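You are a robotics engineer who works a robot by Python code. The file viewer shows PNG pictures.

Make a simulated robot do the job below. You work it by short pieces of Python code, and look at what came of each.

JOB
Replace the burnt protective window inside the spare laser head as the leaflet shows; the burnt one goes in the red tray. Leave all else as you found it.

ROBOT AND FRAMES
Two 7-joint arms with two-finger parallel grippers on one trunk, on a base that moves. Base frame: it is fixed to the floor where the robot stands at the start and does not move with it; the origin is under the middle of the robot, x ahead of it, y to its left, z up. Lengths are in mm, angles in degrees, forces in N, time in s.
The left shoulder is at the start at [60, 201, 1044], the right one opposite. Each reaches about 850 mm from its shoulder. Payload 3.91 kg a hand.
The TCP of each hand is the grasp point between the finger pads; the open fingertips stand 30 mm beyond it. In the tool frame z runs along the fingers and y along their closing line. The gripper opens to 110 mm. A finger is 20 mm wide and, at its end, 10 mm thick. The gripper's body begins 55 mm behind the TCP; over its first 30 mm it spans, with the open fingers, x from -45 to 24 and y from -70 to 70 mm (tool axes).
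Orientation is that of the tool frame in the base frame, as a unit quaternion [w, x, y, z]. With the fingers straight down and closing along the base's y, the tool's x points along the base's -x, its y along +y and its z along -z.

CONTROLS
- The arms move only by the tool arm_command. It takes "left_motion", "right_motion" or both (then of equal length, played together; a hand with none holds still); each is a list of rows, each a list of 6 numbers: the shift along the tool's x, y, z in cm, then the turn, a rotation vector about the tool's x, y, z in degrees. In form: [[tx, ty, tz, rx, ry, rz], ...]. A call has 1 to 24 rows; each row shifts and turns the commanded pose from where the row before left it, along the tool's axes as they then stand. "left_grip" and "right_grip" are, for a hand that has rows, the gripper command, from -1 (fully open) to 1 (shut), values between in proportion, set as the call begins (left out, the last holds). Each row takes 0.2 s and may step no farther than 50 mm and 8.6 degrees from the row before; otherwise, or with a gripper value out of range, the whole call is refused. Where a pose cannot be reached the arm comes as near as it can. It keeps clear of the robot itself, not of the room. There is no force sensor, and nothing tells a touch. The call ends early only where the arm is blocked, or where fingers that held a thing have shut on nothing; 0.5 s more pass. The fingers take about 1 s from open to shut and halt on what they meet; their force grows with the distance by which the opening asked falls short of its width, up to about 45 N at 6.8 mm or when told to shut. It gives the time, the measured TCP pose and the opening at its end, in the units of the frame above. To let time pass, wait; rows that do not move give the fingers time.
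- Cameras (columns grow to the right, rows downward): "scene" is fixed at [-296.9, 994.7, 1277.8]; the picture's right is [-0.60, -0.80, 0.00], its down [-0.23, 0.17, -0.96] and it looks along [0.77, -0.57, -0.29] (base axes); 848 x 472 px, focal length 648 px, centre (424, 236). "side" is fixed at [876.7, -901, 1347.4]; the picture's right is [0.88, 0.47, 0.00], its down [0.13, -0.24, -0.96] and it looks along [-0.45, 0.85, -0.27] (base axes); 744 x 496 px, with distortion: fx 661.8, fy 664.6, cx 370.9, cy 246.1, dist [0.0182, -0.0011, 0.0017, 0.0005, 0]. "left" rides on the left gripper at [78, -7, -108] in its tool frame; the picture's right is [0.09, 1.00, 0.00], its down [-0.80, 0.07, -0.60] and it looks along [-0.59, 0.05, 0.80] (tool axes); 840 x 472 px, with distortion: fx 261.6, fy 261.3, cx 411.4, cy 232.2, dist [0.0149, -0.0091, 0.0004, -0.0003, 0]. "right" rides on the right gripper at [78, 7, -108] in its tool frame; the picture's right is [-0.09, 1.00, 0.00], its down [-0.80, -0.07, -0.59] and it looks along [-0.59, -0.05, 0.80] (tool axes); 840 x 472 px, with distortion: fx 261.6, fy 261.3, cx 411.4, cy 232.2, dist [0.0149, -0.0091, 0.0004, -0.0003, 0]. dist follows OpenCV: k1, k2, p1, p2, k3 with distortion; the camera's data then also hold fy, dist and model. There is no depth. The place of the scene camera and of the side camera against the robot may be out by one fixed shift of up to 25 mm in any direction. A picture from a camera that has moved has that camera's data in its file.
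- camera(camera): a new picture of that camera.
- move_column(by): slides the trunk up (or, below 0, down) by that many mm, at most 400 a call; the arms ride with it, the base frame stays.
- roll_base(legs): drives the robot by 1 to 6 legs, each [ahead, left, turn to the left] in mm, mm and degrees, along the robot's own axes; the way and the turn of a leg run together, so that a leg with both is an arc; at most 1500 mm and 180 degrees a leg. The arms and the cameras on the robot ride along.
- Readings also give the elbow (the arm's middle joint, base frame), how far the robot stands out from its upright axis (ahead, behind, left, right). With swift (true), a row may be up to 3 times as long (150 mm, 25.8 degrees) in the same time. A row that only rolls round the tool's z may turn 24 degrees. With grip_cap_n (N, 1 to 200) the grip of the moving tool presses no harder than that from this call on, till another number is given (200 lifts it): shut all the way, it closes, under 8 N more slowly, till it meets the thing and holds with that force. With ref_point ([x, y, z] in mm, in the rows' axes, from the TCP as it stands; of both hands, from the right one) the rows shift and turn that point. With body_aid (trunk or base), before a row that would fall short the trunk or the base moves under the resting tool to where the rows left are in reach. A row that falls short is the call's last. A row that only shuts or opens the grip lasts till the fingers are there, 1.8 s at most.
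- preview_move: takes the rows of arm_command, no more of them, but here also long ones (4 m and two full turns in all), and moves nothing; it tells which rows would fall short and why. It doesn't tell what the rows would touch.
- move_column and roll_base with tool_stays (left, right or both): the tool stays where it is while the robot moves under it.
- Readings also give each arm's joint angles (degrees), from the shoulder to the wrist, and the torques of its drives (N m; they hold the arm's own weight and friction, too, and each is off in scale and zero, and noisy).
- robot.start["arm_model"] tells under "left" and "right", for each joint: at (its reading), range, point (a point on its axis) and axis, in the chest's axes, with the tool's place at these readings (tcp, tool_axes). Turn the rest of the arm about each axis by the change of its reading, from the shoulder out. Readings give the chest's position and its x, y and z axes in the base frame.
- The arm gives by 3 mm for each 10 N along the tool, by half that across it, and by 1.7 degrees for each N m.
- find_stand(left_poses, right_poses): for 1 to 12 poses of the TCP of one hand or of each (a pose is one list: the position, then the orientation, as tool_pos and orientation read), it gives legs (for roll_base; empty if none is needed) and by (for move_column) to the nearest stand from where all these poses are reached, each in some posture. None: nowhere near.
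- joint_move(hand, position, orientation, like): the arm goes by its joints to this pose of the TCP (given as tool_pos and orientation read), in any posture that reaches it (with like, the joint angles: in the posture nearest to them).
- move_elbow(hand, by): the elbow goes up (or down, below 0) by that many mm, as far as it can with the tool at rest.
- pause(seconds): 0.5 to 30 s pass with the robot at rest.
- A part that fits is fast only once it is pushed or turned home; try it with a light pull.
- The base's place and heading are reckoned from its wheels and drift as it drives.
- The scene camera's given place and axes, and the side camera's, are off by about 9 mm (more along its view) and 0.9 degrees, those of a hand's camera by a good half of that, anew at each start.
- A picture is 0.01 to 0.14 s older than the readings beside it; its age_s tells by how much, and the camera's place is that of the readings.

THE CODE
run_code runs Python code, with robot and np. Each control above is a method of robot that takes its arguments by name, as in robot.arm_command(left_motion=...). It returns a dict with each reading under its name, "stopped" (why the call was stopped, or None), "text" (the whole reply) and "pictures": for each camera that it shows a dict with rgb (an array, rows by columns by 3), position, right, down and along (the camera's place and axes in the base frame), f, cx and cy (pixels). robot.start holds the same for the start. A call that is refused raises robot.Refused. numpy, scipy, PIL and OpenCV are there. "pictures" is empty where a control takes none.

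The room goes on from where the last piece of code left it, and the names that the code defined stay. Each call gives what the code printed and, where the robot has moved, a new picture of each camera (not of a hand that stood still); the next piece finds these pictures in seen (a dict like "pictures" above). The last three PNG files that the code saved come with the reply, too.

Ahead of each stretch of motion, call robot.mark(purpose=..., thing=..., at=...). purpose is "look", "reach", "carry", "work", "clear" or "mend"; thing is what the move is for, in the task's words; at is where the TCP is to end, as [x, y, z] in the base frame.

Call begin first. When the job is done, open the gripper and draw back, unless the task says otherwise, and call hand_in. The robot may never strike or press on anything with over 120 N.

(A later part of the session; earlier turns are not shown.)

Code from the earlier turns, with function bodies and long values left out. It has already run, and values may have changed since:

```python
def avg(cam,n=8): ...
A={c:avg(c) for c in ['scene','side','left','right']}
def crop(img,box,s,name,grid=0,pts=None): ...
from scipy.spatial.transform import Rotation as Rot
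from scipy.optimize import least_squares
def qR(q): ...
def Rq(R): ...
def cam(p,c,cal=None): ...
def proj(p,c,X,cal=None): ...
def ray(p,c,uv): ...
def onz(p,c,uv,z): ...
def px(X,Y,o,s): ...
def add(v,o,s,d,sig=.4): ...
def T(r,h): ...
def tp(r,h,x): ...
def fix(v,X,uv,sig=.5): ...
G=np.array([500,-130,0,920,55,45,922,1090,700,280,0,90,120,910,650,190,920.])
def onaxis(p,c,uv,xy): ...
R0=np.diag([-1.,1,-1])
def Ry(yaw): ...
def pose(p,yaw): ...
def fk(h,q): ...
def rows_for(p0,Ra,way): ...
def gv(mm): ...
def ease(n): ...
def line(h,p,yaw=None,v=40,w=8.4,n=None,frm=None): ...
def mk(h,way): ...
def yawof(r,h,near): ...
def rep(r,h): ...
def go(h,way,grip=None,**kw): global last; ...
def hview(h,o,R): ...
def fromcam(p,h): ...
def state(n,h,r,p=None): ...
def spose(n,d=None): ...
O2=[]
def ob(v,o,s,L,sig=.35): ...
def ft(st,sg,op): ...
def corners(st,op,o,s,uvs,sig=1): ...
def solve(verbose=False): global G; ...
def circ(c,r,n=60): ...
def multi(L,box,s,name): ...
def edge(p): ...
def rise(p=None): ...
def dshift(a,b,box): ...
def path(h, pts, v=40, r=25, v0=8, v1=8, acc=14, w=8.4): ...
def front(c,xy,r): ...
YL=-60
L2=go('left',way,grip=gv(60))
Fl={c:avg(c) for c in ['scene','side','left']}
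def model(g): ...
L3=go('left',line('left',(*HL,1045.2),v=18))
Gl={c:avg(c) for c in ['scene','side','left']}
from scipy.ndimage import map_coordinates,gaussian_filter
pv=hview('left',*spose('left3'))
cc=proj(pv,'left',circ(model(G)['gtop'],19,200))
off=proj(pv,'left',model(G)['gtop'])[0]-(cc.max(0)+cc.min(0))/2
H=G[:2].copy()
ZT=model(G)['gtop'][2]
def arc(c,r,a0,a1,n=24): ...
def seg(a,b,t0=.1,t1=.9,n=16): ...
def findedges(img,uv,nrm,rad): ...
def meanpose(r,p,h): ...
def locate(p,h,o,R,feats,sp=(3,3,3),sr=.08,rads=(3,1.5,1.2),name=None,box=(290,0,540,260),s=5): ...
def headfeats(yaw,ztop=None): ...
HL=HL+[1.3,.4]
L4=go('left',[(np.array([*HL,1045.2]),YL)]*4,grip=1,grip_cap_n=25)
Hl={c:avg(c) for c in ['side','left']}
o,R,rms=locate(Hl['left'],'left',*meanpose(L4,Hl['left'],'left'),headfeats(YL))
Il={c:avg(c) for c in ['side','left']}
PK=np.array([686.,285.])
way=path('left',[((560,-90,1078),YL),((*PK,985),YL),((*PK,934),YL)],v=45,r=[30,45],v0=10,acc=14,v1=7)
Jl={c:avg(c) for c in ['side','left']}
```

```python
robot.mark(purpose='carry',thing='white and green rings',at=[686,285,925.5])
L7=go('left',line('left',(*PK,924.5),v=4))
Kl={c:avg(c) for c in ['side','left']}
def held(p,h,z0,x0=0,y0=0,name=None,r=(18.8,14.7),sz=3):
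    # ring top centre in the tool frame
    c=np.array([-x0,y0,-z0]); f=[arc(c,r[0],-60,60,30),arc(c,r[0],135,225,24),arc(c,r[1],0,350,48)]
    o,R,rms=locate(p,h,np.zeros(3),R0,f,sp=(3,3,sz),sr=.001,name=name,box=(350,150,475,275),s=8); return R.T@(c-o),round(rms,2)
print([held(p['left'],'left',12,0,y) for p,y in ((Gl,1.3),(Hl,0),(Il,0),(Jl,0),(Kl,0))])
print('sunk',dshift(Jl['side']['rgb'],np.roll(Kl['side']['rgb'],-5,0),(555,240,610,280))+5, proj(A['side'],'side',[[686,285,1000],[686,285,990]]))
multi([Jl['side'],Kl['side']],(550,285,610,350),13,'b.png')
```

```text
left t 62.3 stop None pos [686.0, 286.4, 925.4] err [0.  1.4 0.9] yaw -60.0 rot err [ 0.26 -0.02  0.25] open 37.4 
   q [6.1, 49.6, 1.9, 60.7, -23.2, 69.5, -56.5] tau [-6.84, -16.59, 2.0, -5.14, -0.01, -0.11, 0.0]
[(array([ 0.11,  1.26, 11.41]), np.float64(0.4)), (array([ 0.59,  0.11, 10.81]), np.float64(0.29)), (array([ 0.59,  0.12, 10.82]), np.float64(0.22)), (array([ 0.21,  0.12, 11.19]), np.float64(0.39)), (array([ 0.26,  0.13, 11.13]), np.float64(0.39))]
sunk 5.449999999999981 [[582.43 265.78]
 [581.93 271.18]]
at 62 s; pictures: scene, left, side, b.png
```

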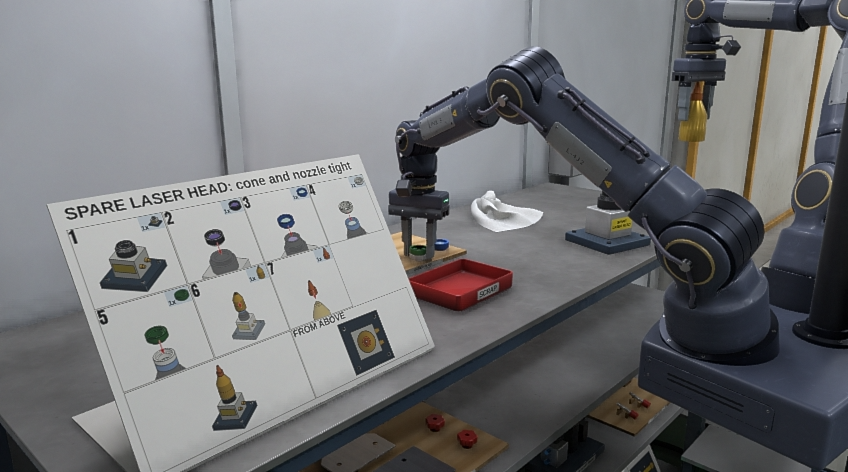

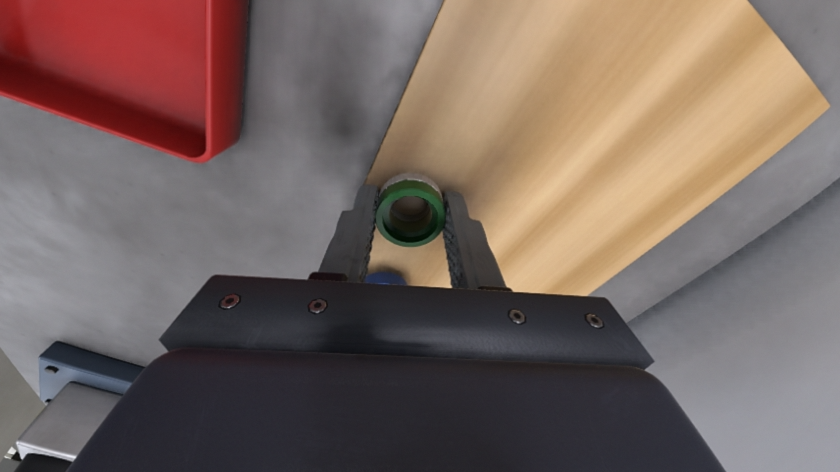

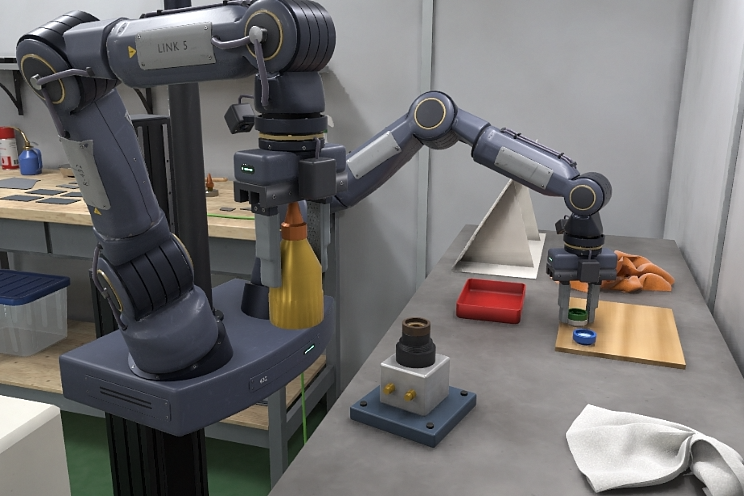

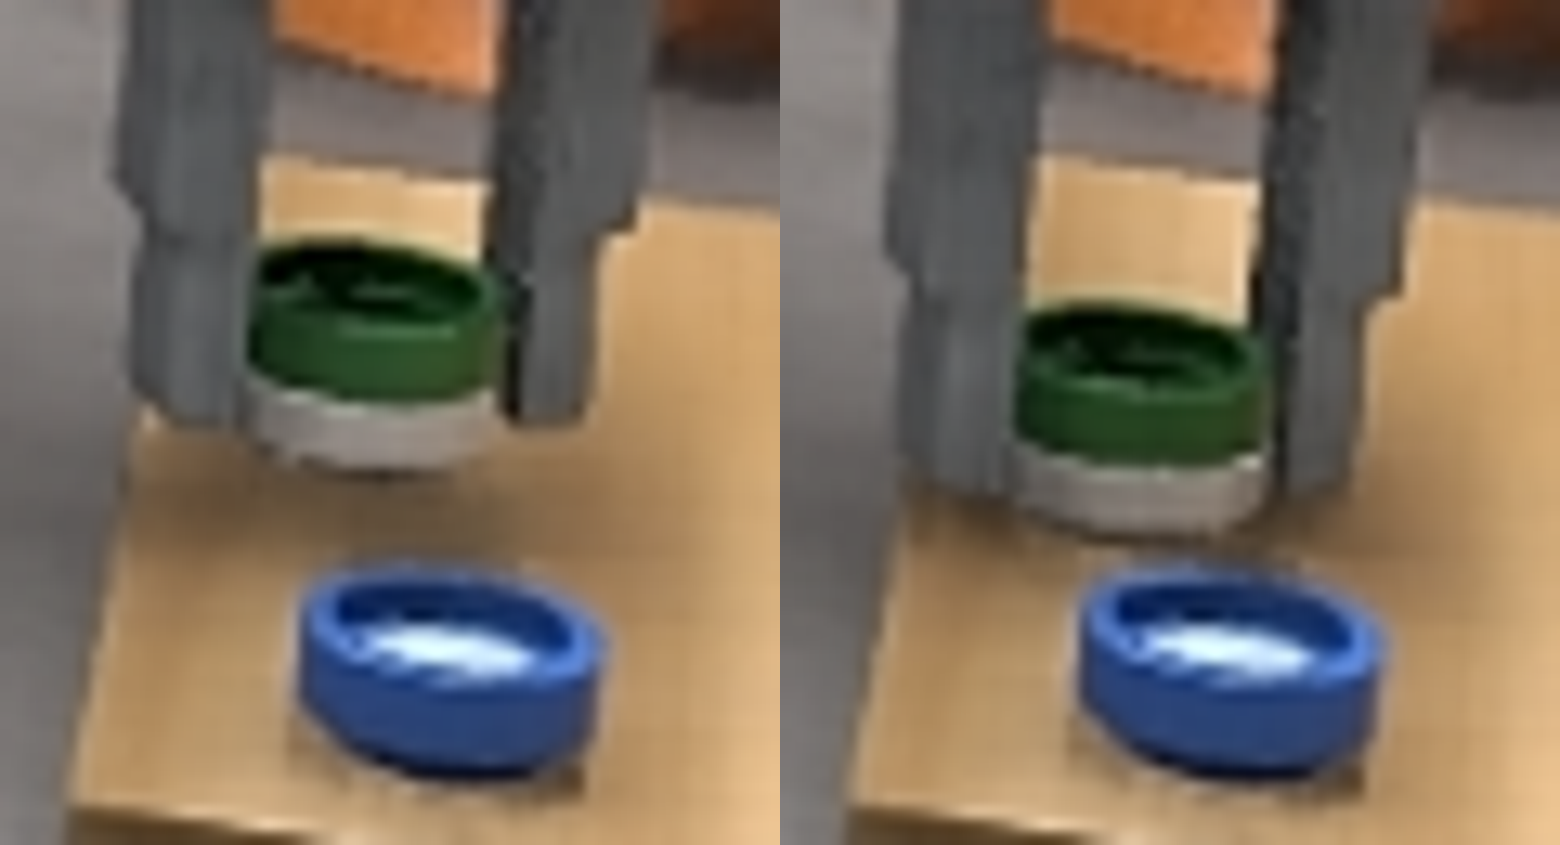

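```python
L8=go('left',[(np.array([*PK,923.2]),YL)])
K2={c:avg(c) for c in ['side','left']}
robot.mark(purpose='clear',thing='white and green rings',at=[686,285,924])
L9=go('left',[(np.array([*PK,923.2]),YL)],grip=gv(60))
K3={c:avg(c) for c in ['side','left']}
print([held(p['left'],'left',11,0,0) for p in (K2,K3)])
robot.mark(purpose='reach',thing='burnt protective window',at=[546.3,-126.3,1034.5])
HL=np.array([547.3,-126.7])
way=path('left',[((*PK,985),YL),((*HL,1100),YL),((*HL,1034),YL)],v=45,r=[30,35],v0=10,acc=14,v1=6); print(len(way))
print([ (w[0].round(0).tolist()) for w in way[-7:]])
L10=go('left',way)
Ml={c:avg(c) for c in ['side','left']}
o,R,rms=locate(Ml['left'],'left',*meanpose(L10,Ml['left'],'left'),headfeats(YL)); print(o,rms,R.T@(np.r_[H,ZT-20]-o)); print(held(Ml['left'],'left',o[2]-ZT+20,name='a.png'))
multi([Ml['side']],(370,280,465,370),10,'b.png'); multi([K3['side'],Ml['side']],(550,285,610,350),12,'c.png')
```

```text
left t 62.6 stop None pos [686.5, 286.3, 925.4] err [0.5 1.3 2.2] yaw -60 rot err [0.41 0.03 0.25] open 37.4 
   q [6.0, 49.7, 1.9, 60.5, -23.2, 69.6, -56.5] tau [-5.37, -15.45, 1.76, -4.73, -0.04, -0.33, -0.03]
left t 63.8 stop None pos [685.6, 286.6, 922.8] err [-0.4  1.6 -0.4] yaw -60 rot err [0.37 0.18 0.25] open 60.1 
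   q [6.1, 49.8, 1.9, 60.8, -23.3, 69.3, -56.5] tau [-6.82, -17.37, 2.24, -5.48, 0.0, 0.06, 0.02]
[(array([ 0.21,  0.12, 11.17]), np.float64(0.41)), (array([0.05, 0.53, 8.2 ]), np.float64(0.42))]
16
[[589.0, -2.0, 1065.0], [576.0, -41.0, 1076.0], [563.0, -80.0, 1087.0], [550.0, -119.0, 1089.0], [547.0, -127.0, 1059.0], [547.0, -127.0, 1040.0], [547.0, -127.0, 1034.0]]
left t 67.5 stop None pos [548.0, -126.1, 1035.1] err [0.7 0.6 1.1] yaw -60.0 rot err [0.47 0.13 0.16] open 60.1 
   q [-38.9, 53.8, 7.2, 60.5, -20.6, 81.1, -10.0] tau [-5.17, -16.82, 2.11, -5.24, 0.03, -0.1, 0.06]
[ 547.13 -128.03 1034.44] 0.17885188450816536 [ 1.68  0.09 20.76]
(array([ 1.89, -0.02, 19.98]), np.float64(0.39))
at 67 s; pictures: scene, left, side, a.png, b.png, c.png
```

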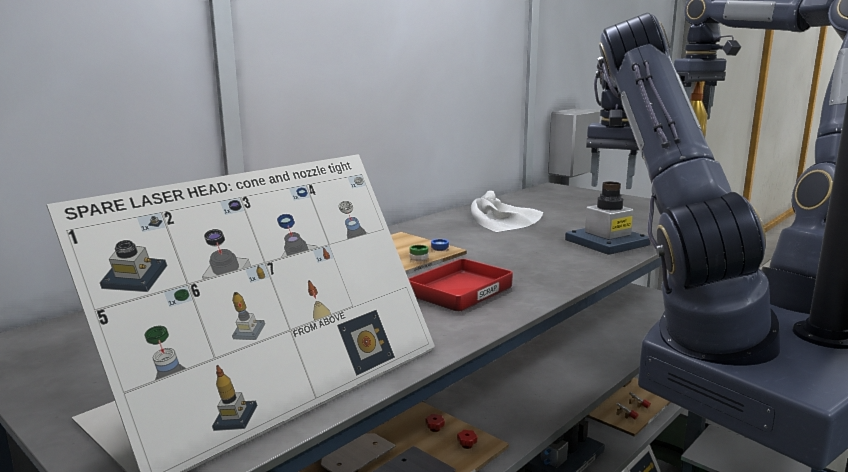

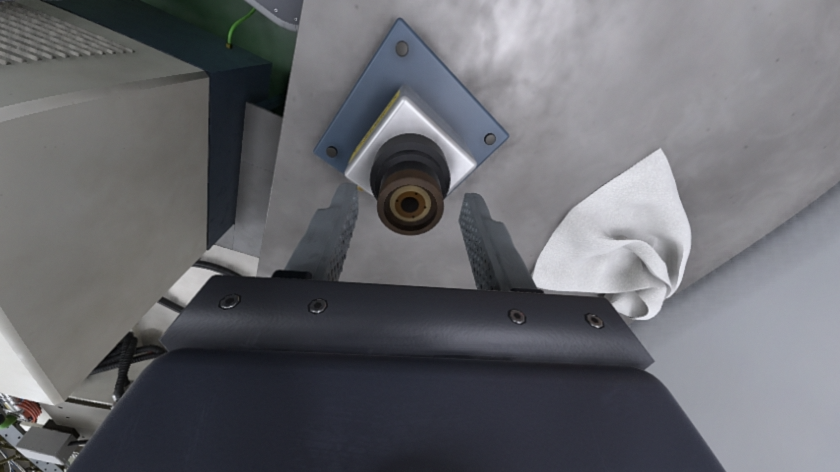

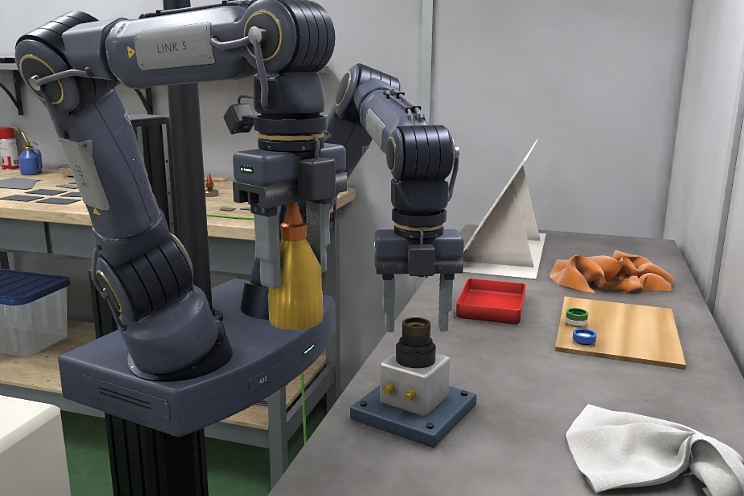

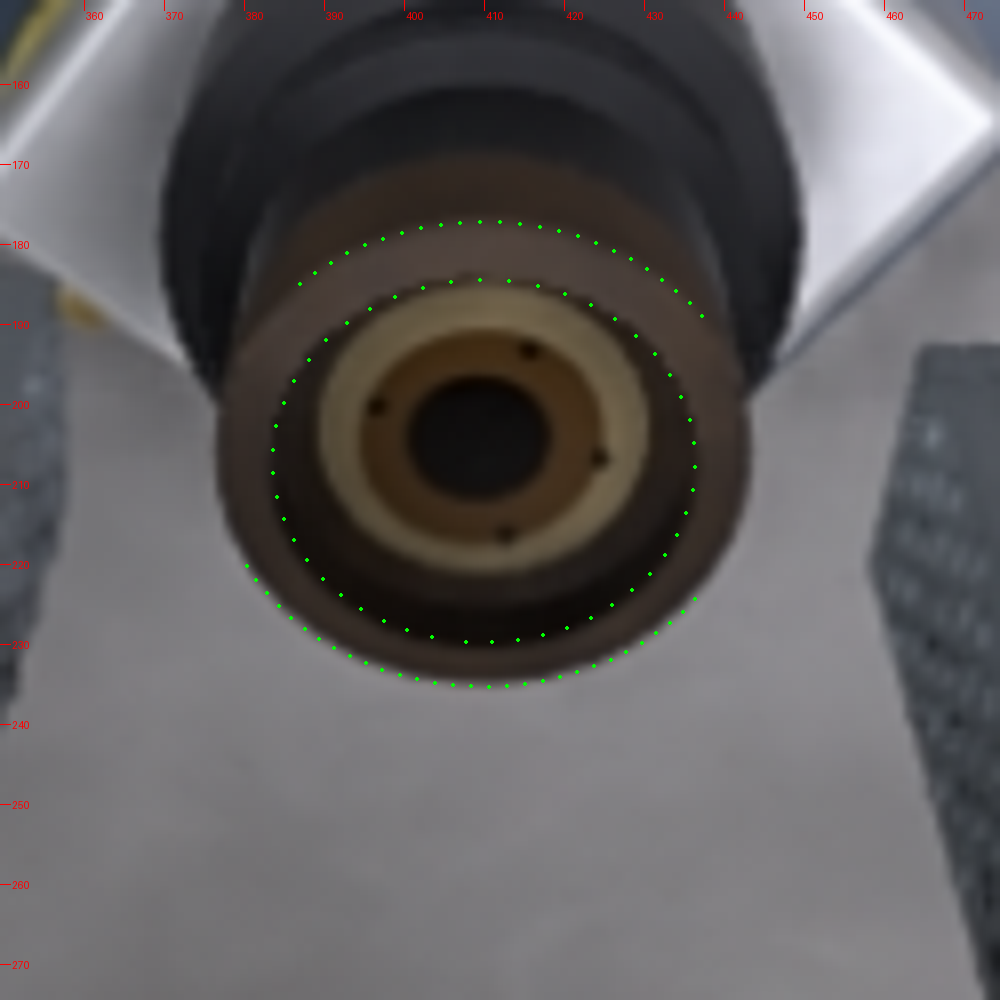

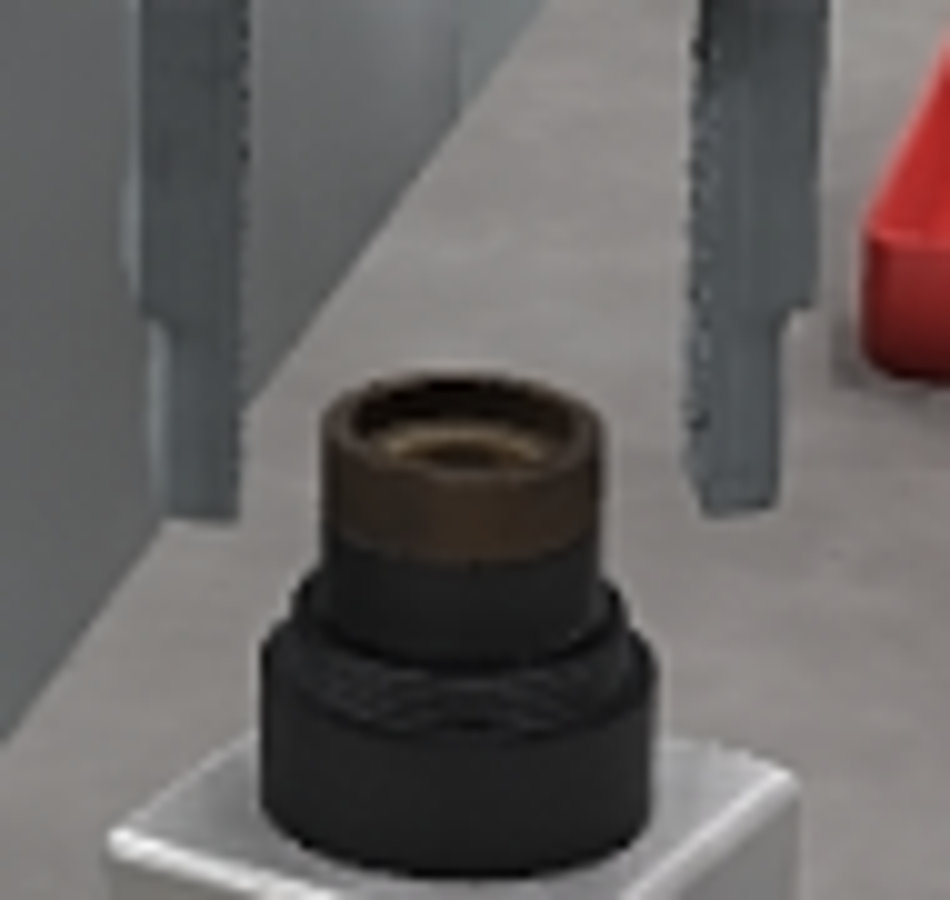

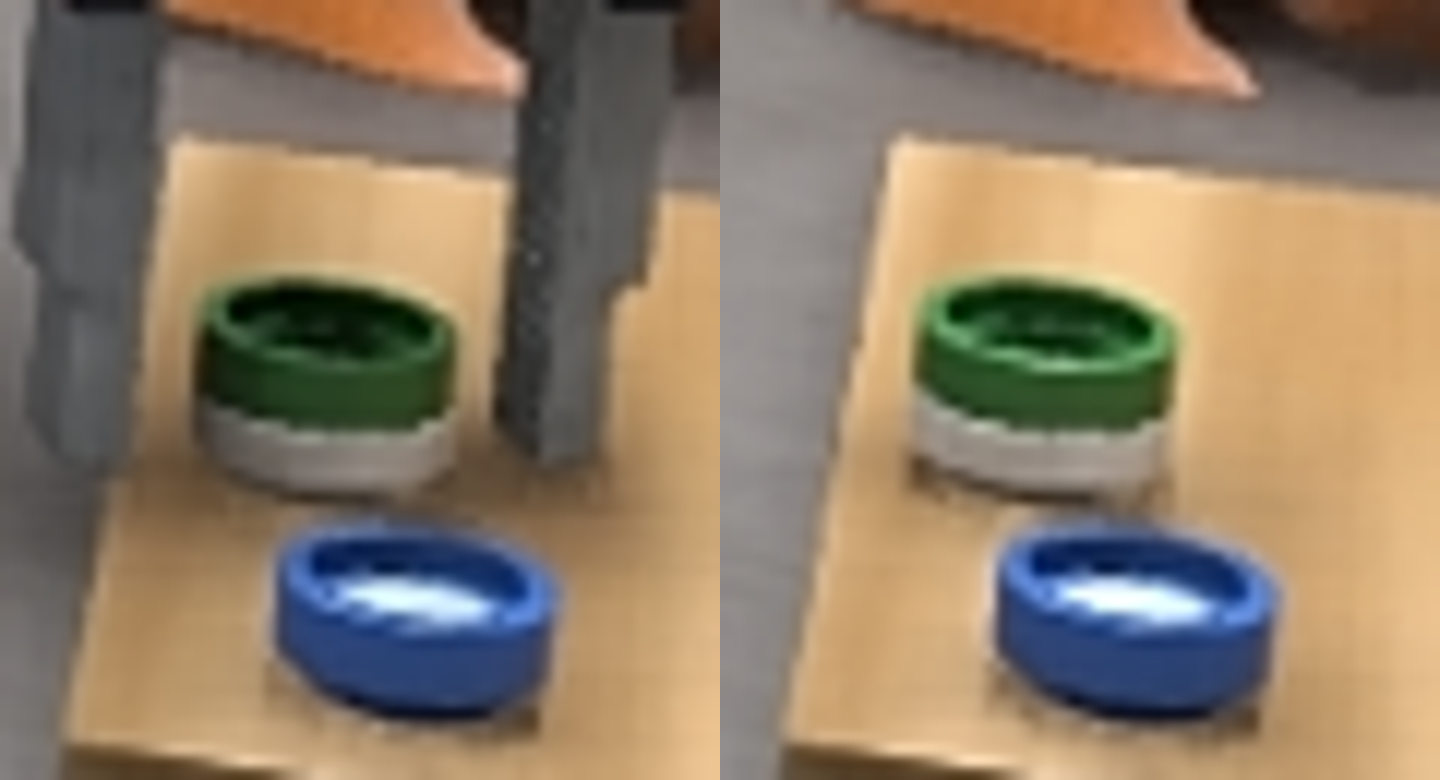

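```python
HL=HL+[-.9,1.5]
robot.mark(purpose='reach',thing='burnt protective window',at=[546.3,-126.3,1034.5])
L11=go('left',[(np.array([*HL,1034]),YL)]*2,grip=1)
Nl={c:avg(c) for c in ['side','left']}
o,R,rms=locate(Nl['left'],'left',*meanpose(L11,Nl['left'],'left'),headfeats(YL)); print(o,rms,R.T@(np.r_[H,ZT-20]-o)); print(held(Nl['left'],'left',20))
print(L11['left_opening'])
for uv in [(100,230),(485,268),(515,113),(172,80)]: print('tray',onz(A['side'],'side',px(*uv,(440,265),6),914))
if L11['left_opening']<39:
    robot.mark(purpose='carry',thing='burnt protective window',at=[546.3,-126.3,1054])
    L12=go('left',line('left',(*HL,1054),v=8))
    Ol={c:avg(c) for c in ['side','left']}
    multi([Nl['side'],Ol['side']],(380,280,455,370),10,'b.png')
```

```text
left t 69.0 stop None pos [545.9, -124.9, 1034.5] err [-0.5  0.3  0.5] yaw -60 rot err [-0.1   0.06  0.25] open 37.0 
   q [-38.6, 53.3, 7.3, 61.5, -20.4, 80.5, -10.0] tau [-4.32, -15.04, 2.04, -5.53, -0.01, -0.03, 0.01]
[ 545.66 -126.07 1034.3 ] 0.1931826282791156 [-0.62  0.45 20.6 ]
(array([-1.1 ,  0.06, 20.45]), np.float64(0.3))
37.0
tray [476.59 221.27 914.  ]
tray [591.   246.24 914.  ]
tray [560.5  394.21 914.  ]
tray [446.32 372.22 914.  ]
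left t 70.3 stop None pos [546.5, -125.8, 1053.4] err [ 0.1 -0.6 -0.6] yaw -60.0 rot err [0.11 0.2  0.25] open 36.9 
   q [-39.2, 52.6, 7.5, 59.2, -20.2, 83.5, -10.3] tau [-5.3, -16.3, 2.08, -5.61, 0.01, -0.04, 0.05]
at 70 s; pictures: scene, left, side, b.png
```

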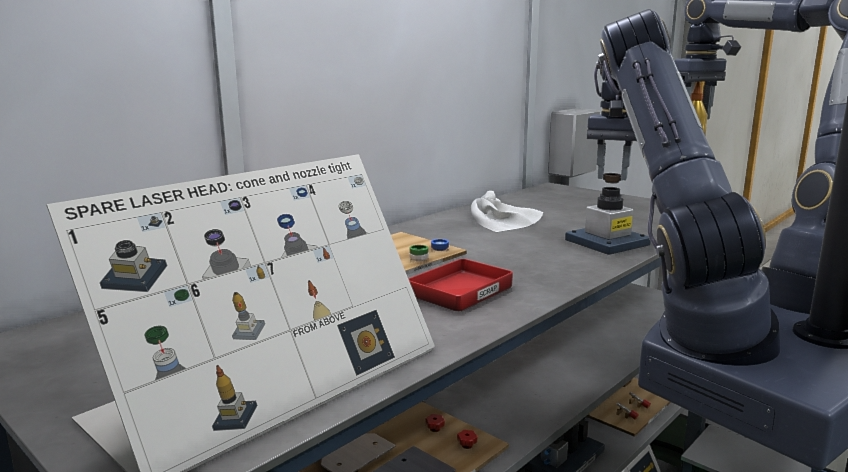

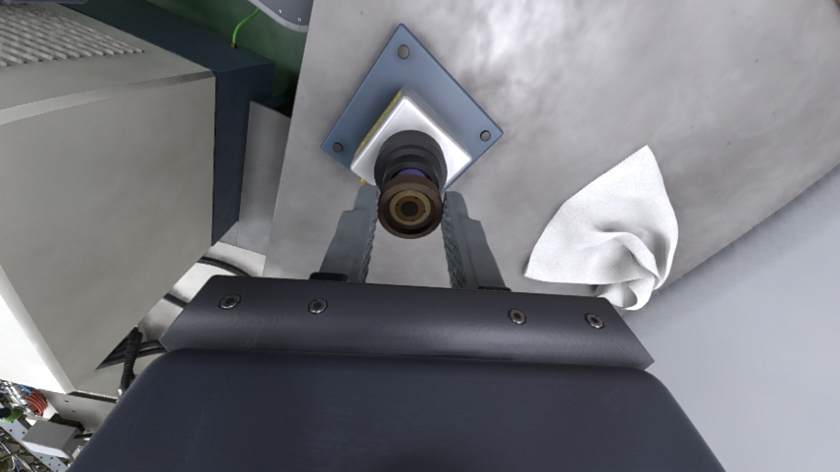

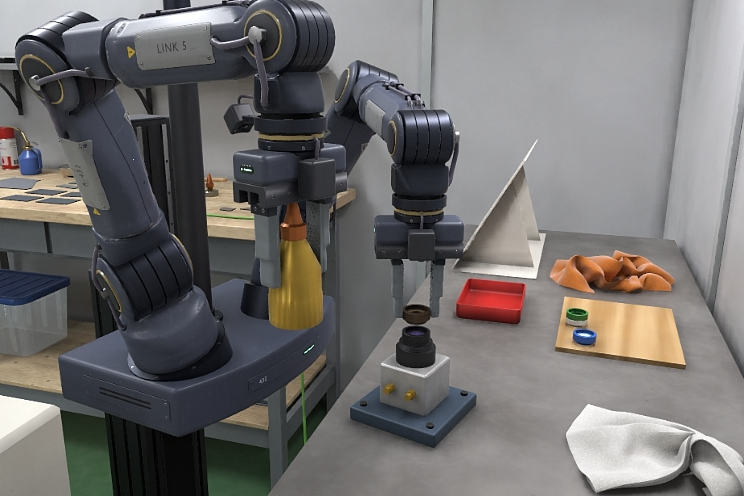

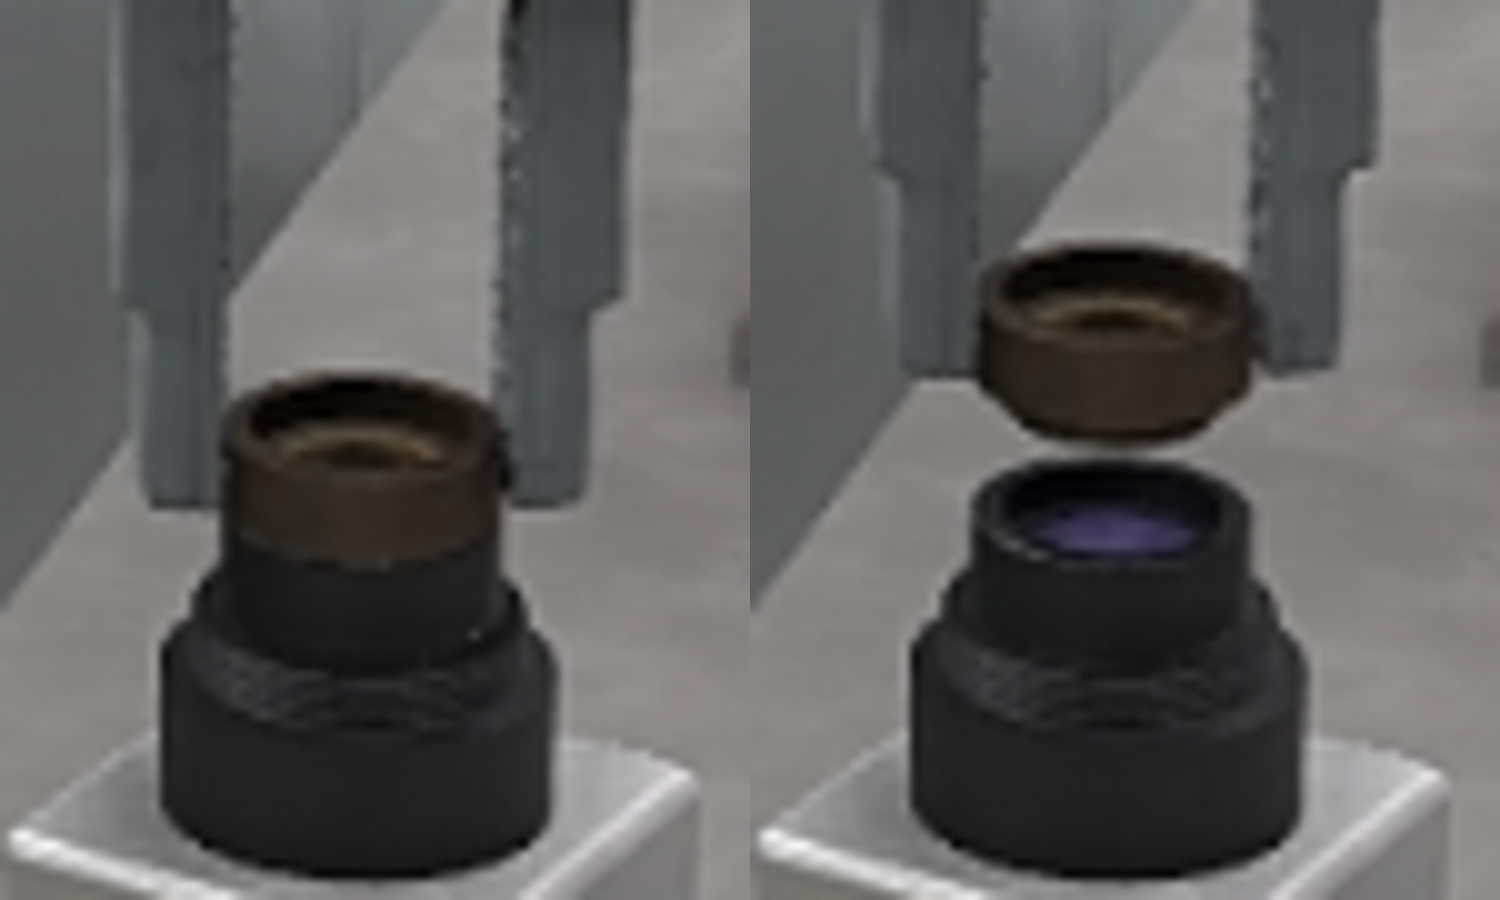

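```python
TR=np.array([519.,305.])
robot.mark(purpose='carry',thing='burnt protective window',at=[519,305,921])
way=path('left',[((545,-85,1064),YL),((*TR,1000),YL),((*TR,921),YL)],v=45,r=[30,40],v0=10,acc=12,v1=4); print(len(way),[ (w[0].round(0).tolist()) for w in way[-8:]])
L13=go('left',way)
Pl={c:avg(c) for c in ['side','left']}
print(held(Pl['left'],'left',20.4,-1))
```

```text
15 [[529.0, 156.0, 1025.0], [526.0, 199.0, 1017.0], [523.0, 242.0, 1010.0], [520.0, 285.0, 1000.0], [519.0, 305.0, 968.0], [519.0, 305.0, 941.0], [519.0, 305.0, 925.0], [519.0, 305.0, 921.0]]
left t 73.8 stop None pos [518.3, 307.2, 921.3] err [-0.7  2.2  0.3] yaw -60.0 rot err [0.06 0.1  0.25] open 36.9 
   q [6.8, 25.0, -4.7, 103.1, -23.2, 50.5, -56.1] tau [-4.87, -11.62, 1.98, -3.5, 0.02, -0.08, 0.08]
(array([-1.97,  0.22, 21.39]), np.float64(0.33))
at 74 s; pictures: scene, left, side
```

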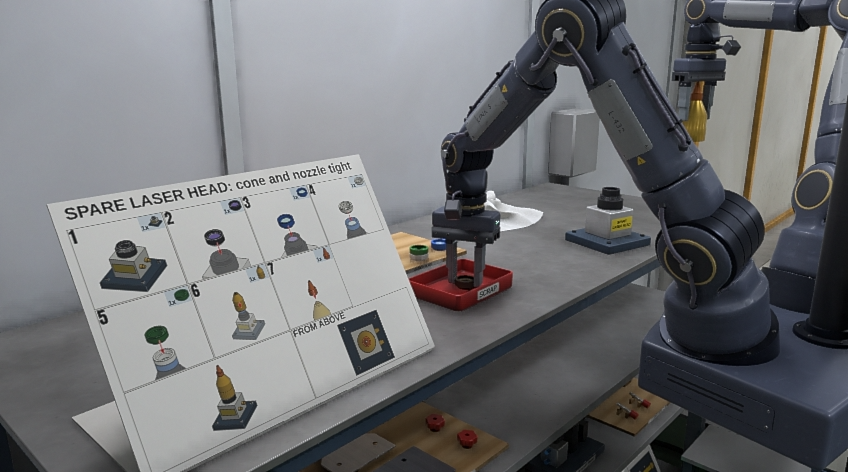

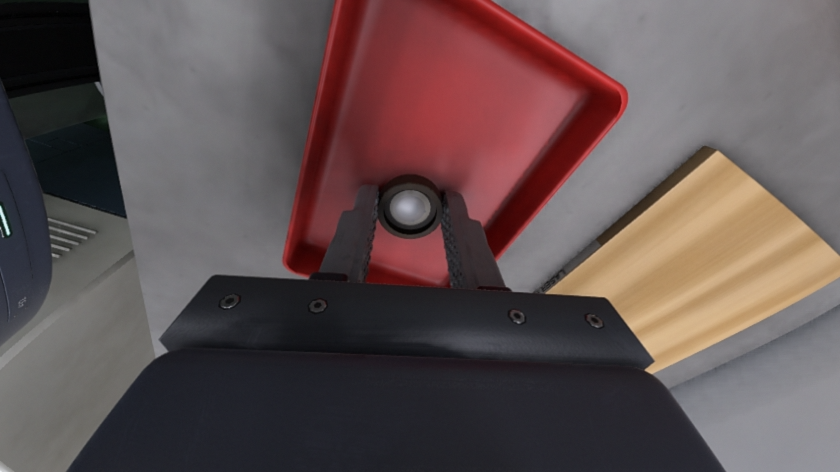

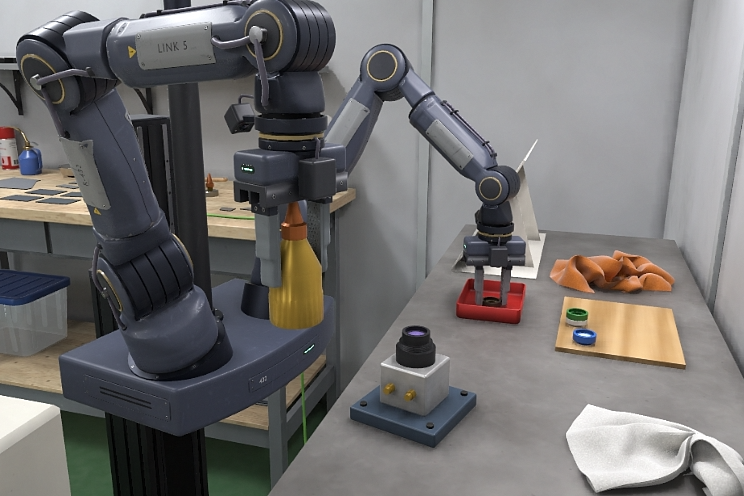

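```python
robot.mark(purpose='clear',thing='burnt protective window',at=[519,305,921])
go('left',[(np.array([*TR,921]),YL)],grip=gv(60))
print(held(avg('left'),'left',20.4,-1))
NW=np.array([710.8,208.2])
robot.mark(purpose='reach',thing='new protective window',at=[710.6,209,926])
way=path('left',[((*TR,985),YL),((*NW,985),YL),((*NW,926),YL)],v=42,r=[28,30],v0=10,acc=13,v1=6); print(len(way))
L14=go('left',way)
Ql={c:avg(c) for c in ['side','left']}
print(held(Ql['left'],'left',20,name='a.png')); multi([Ql['side']],(550,290,620,355),14,'b.png')
```

```text
left t 74.8 stop None pos [518.0, 307.0, 920.8] err [-1.   2.  -0.2] yaw -60 rot err [-0.04  0.16  0.25] open 60.1 
   q [6.8, 25.0, -4.7, 103.1, -23.2, 50.4, -56.0] tau [-4.71, -12.25, 2.03, -4.01, -0.06, -0.07, 0.07]
(array([-1.79,  0.01, 20.14]), np.float64(0.4))
11
left t 77.4 stop None pos [709.3, 210.4, 923.6] err [-1.5  2.2 -2.4] yaw -60.0 rot err [0.02 0.26 0.25] open 60.1 
   q [-2.5, 56.0, -0.7, 53.6, -20.5, 72.4, -51.1] tau [-7.06, -17.83, 1.88, -5.5, -0.02, -0.09, 0.06]
(array([-1.47, -0.81, 21.67]), np.float64(0.42))
at 77 s; pictures: scene, left, side, a.png, b.png
```

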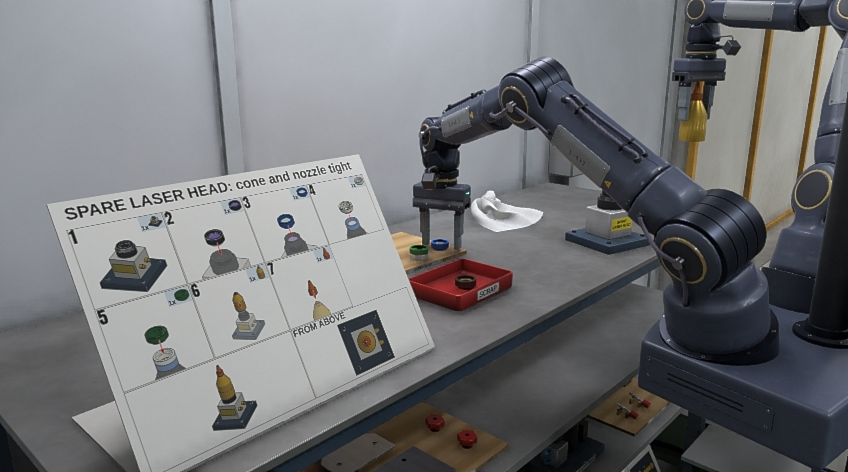

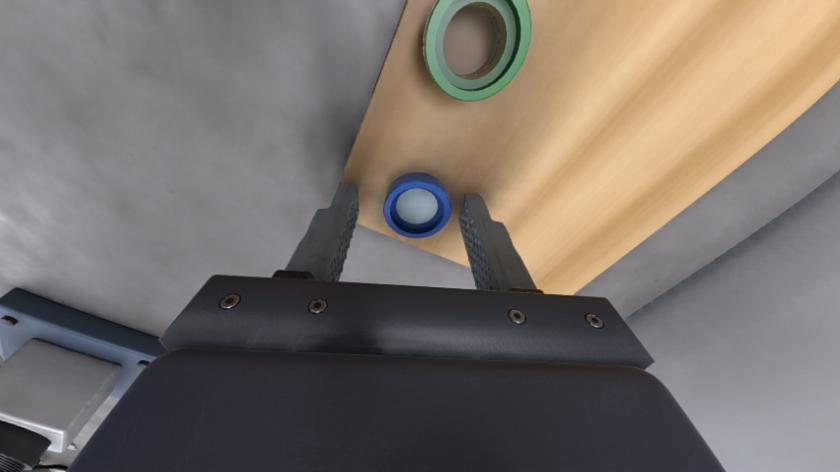

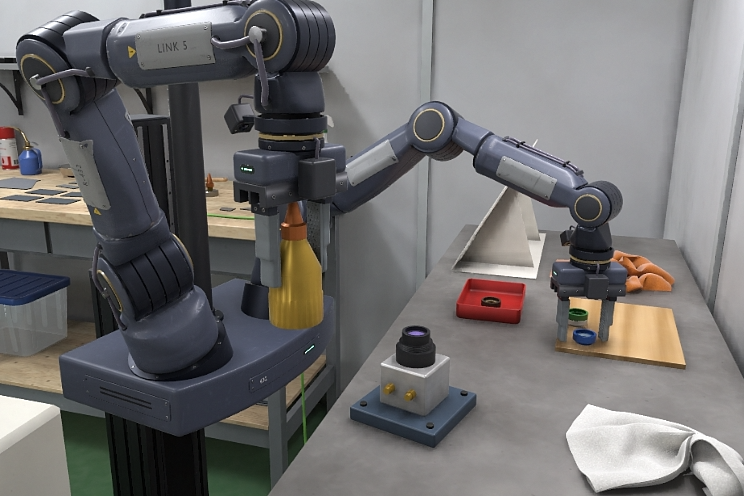

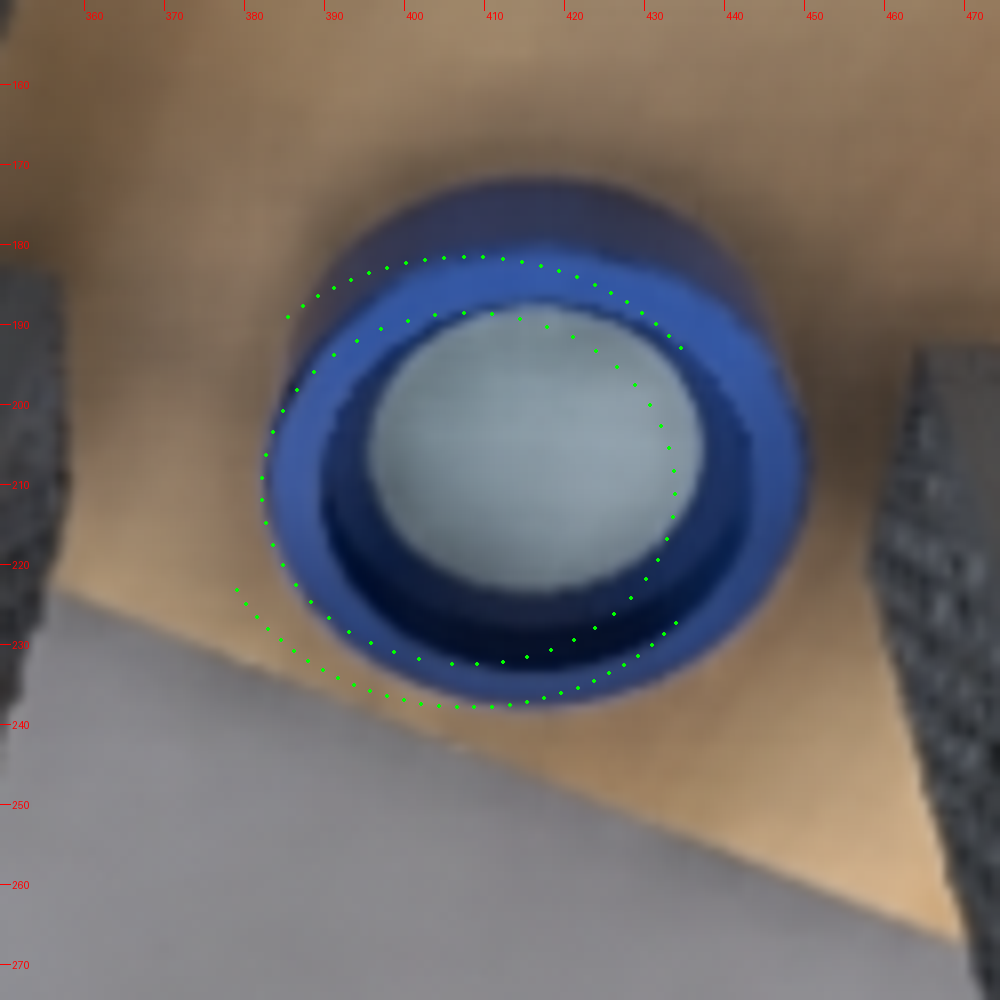

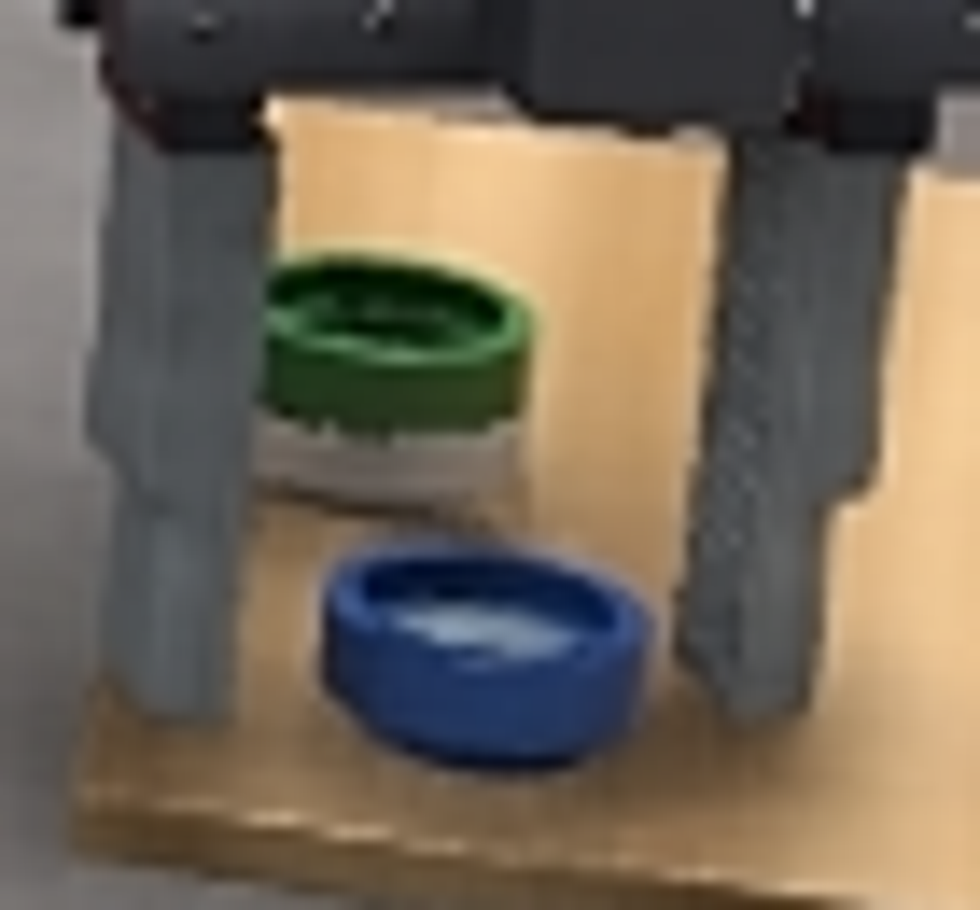

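```python
e,rms=held(Ql['left'],'left',19,0,3.8,name='a.png'); print(e,rms,Ry(YL)@(e-[0,0,20]),meanpose(L14,Ql['left'],'left')[0])
```

```text
[ 0.64  4.   19.11] 0.51 [3.14 2.55 0.89] [709.91 209.83 924.12]
at 77 s; pictures: a.png
```

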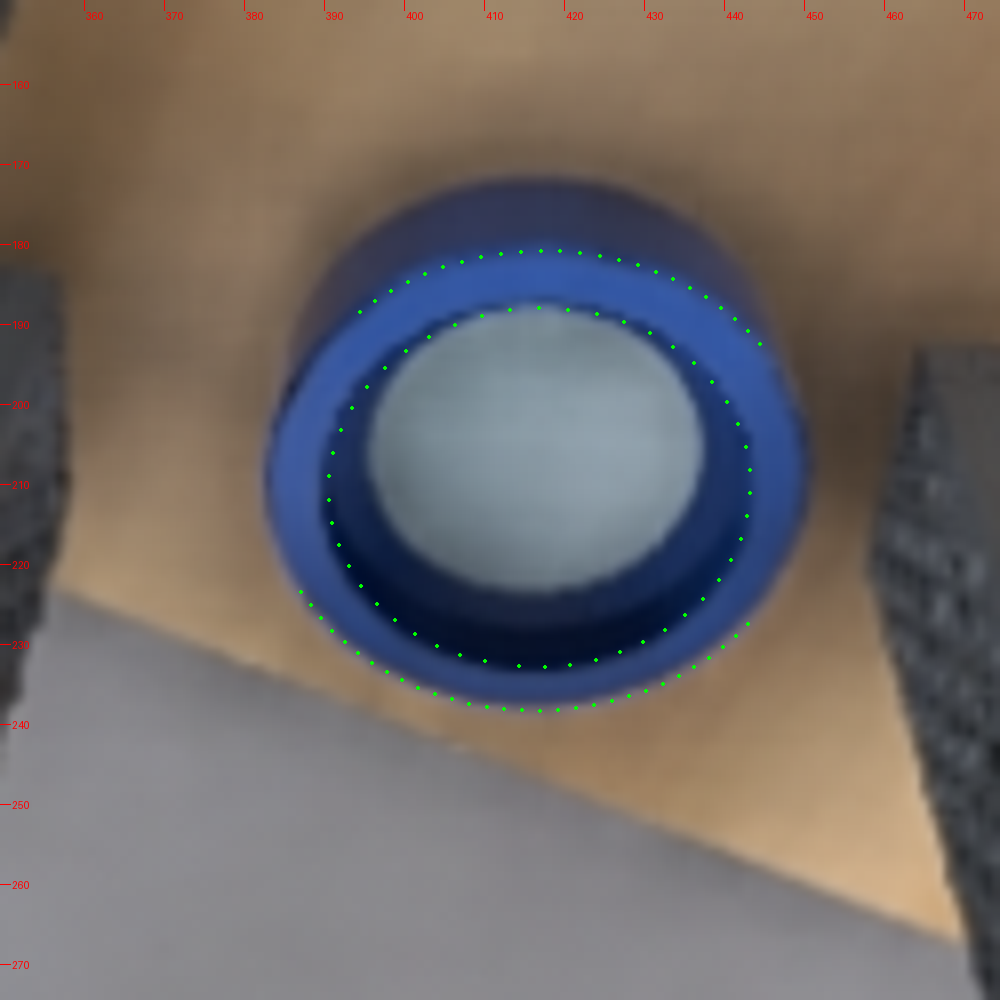

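```python
NW=NW+[3.1,2.4]
robot.mark(purpose='reach',thing='new protective window',at=[713,212,926])
L15=go('left',[(np.array([*NW,926.8]),YL)]*2,grip=1)
Rl={c:avg(c) for c in ['side','left']}; print(held(Rl['left'],'left',20))
assert 35<L15['left_opening']<39.5
robot.mark(purpose='carry',thing='new protective window',at=[546.3,-126.3,1044])
HL=np.array([547.,-127.])
way=path('left',[((*NW,985),YL),((*HL,1105),YL),((*HL,1045),YL)],v=44,r=[30,35],v0=8,acc=12,v1=5); print(len(way),[ (w[0].round(0).tolist()) for w in way[-7:]])
L16=go('left',way)
Sl={c:avg(c) for c in ['side','left','scene']}
e,rms=held(Sl['left'],'left',20,name='a.png'); print(e,rms)
o,R,rms=locate(Sl['left'],'left',*meanpose(L16,Sl['left'],'left'),headfeats(YL)); print(o,rms,'window top at',o+R@e,'seat',H,ZT-20)
multi([Ol['side'],Sl['side']],(380,280,455,370),10,'b.png'); multi([Nl['left'],Sl['left']],(350,110,475,260),6,'c.png')
```

```text
left t 78.8 stop None pos [713.3, 211.5, 925.7] err [-0.6  0.9 -1.1] yaw -60 rot err [ 0.02  0.26 -0.1 ] open 37.3 
   q [-2.3, 56.5, -0.6, 52.1, -20.4, 73.2, -51.8] tau [-7.37, -18.01, 1.53, -5.05, 0.01, -0.04, 0.06]
(array([-0.38,  0.53, 21.8 ]), np.float64(0.43))
15 [[603.0, -14.0, 1065.0], [585.0, -50.0, 1078.0], [567.0, -87.0, 1091.0], [550.0, -121.0, 1093.0], [547.0, -127.0, 1066.0], [547.0, -127.0, 1050.0], [547.0, -127.0, 1045.0]]
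left t 82.5 stop None pos [544.9, -128.1, 1045.6] err [-2.1 -1.1  0.6] yaw -60.0 rot err [ 0.07  0.35 -0.1 ] open 37.0 
   q [-41.0, 53.1, 3.8, 59.7, -17.4, 82.0, -11.8] tau [-5.26, -16.55, 1.77, -5.85, 0.01, 0.02, 0.03]
[ 0.76  0.04 20.34] 0.3
[ 545.21 -128.77 1045.17] 0.19166836676987734 window top at [ 544.71 -128.02 1024.84] seat [ 546.28 -126.3 ] 1013.6949479291773
at 83 s; pictures: scene, left, side, a.png, b.png, c.png
```

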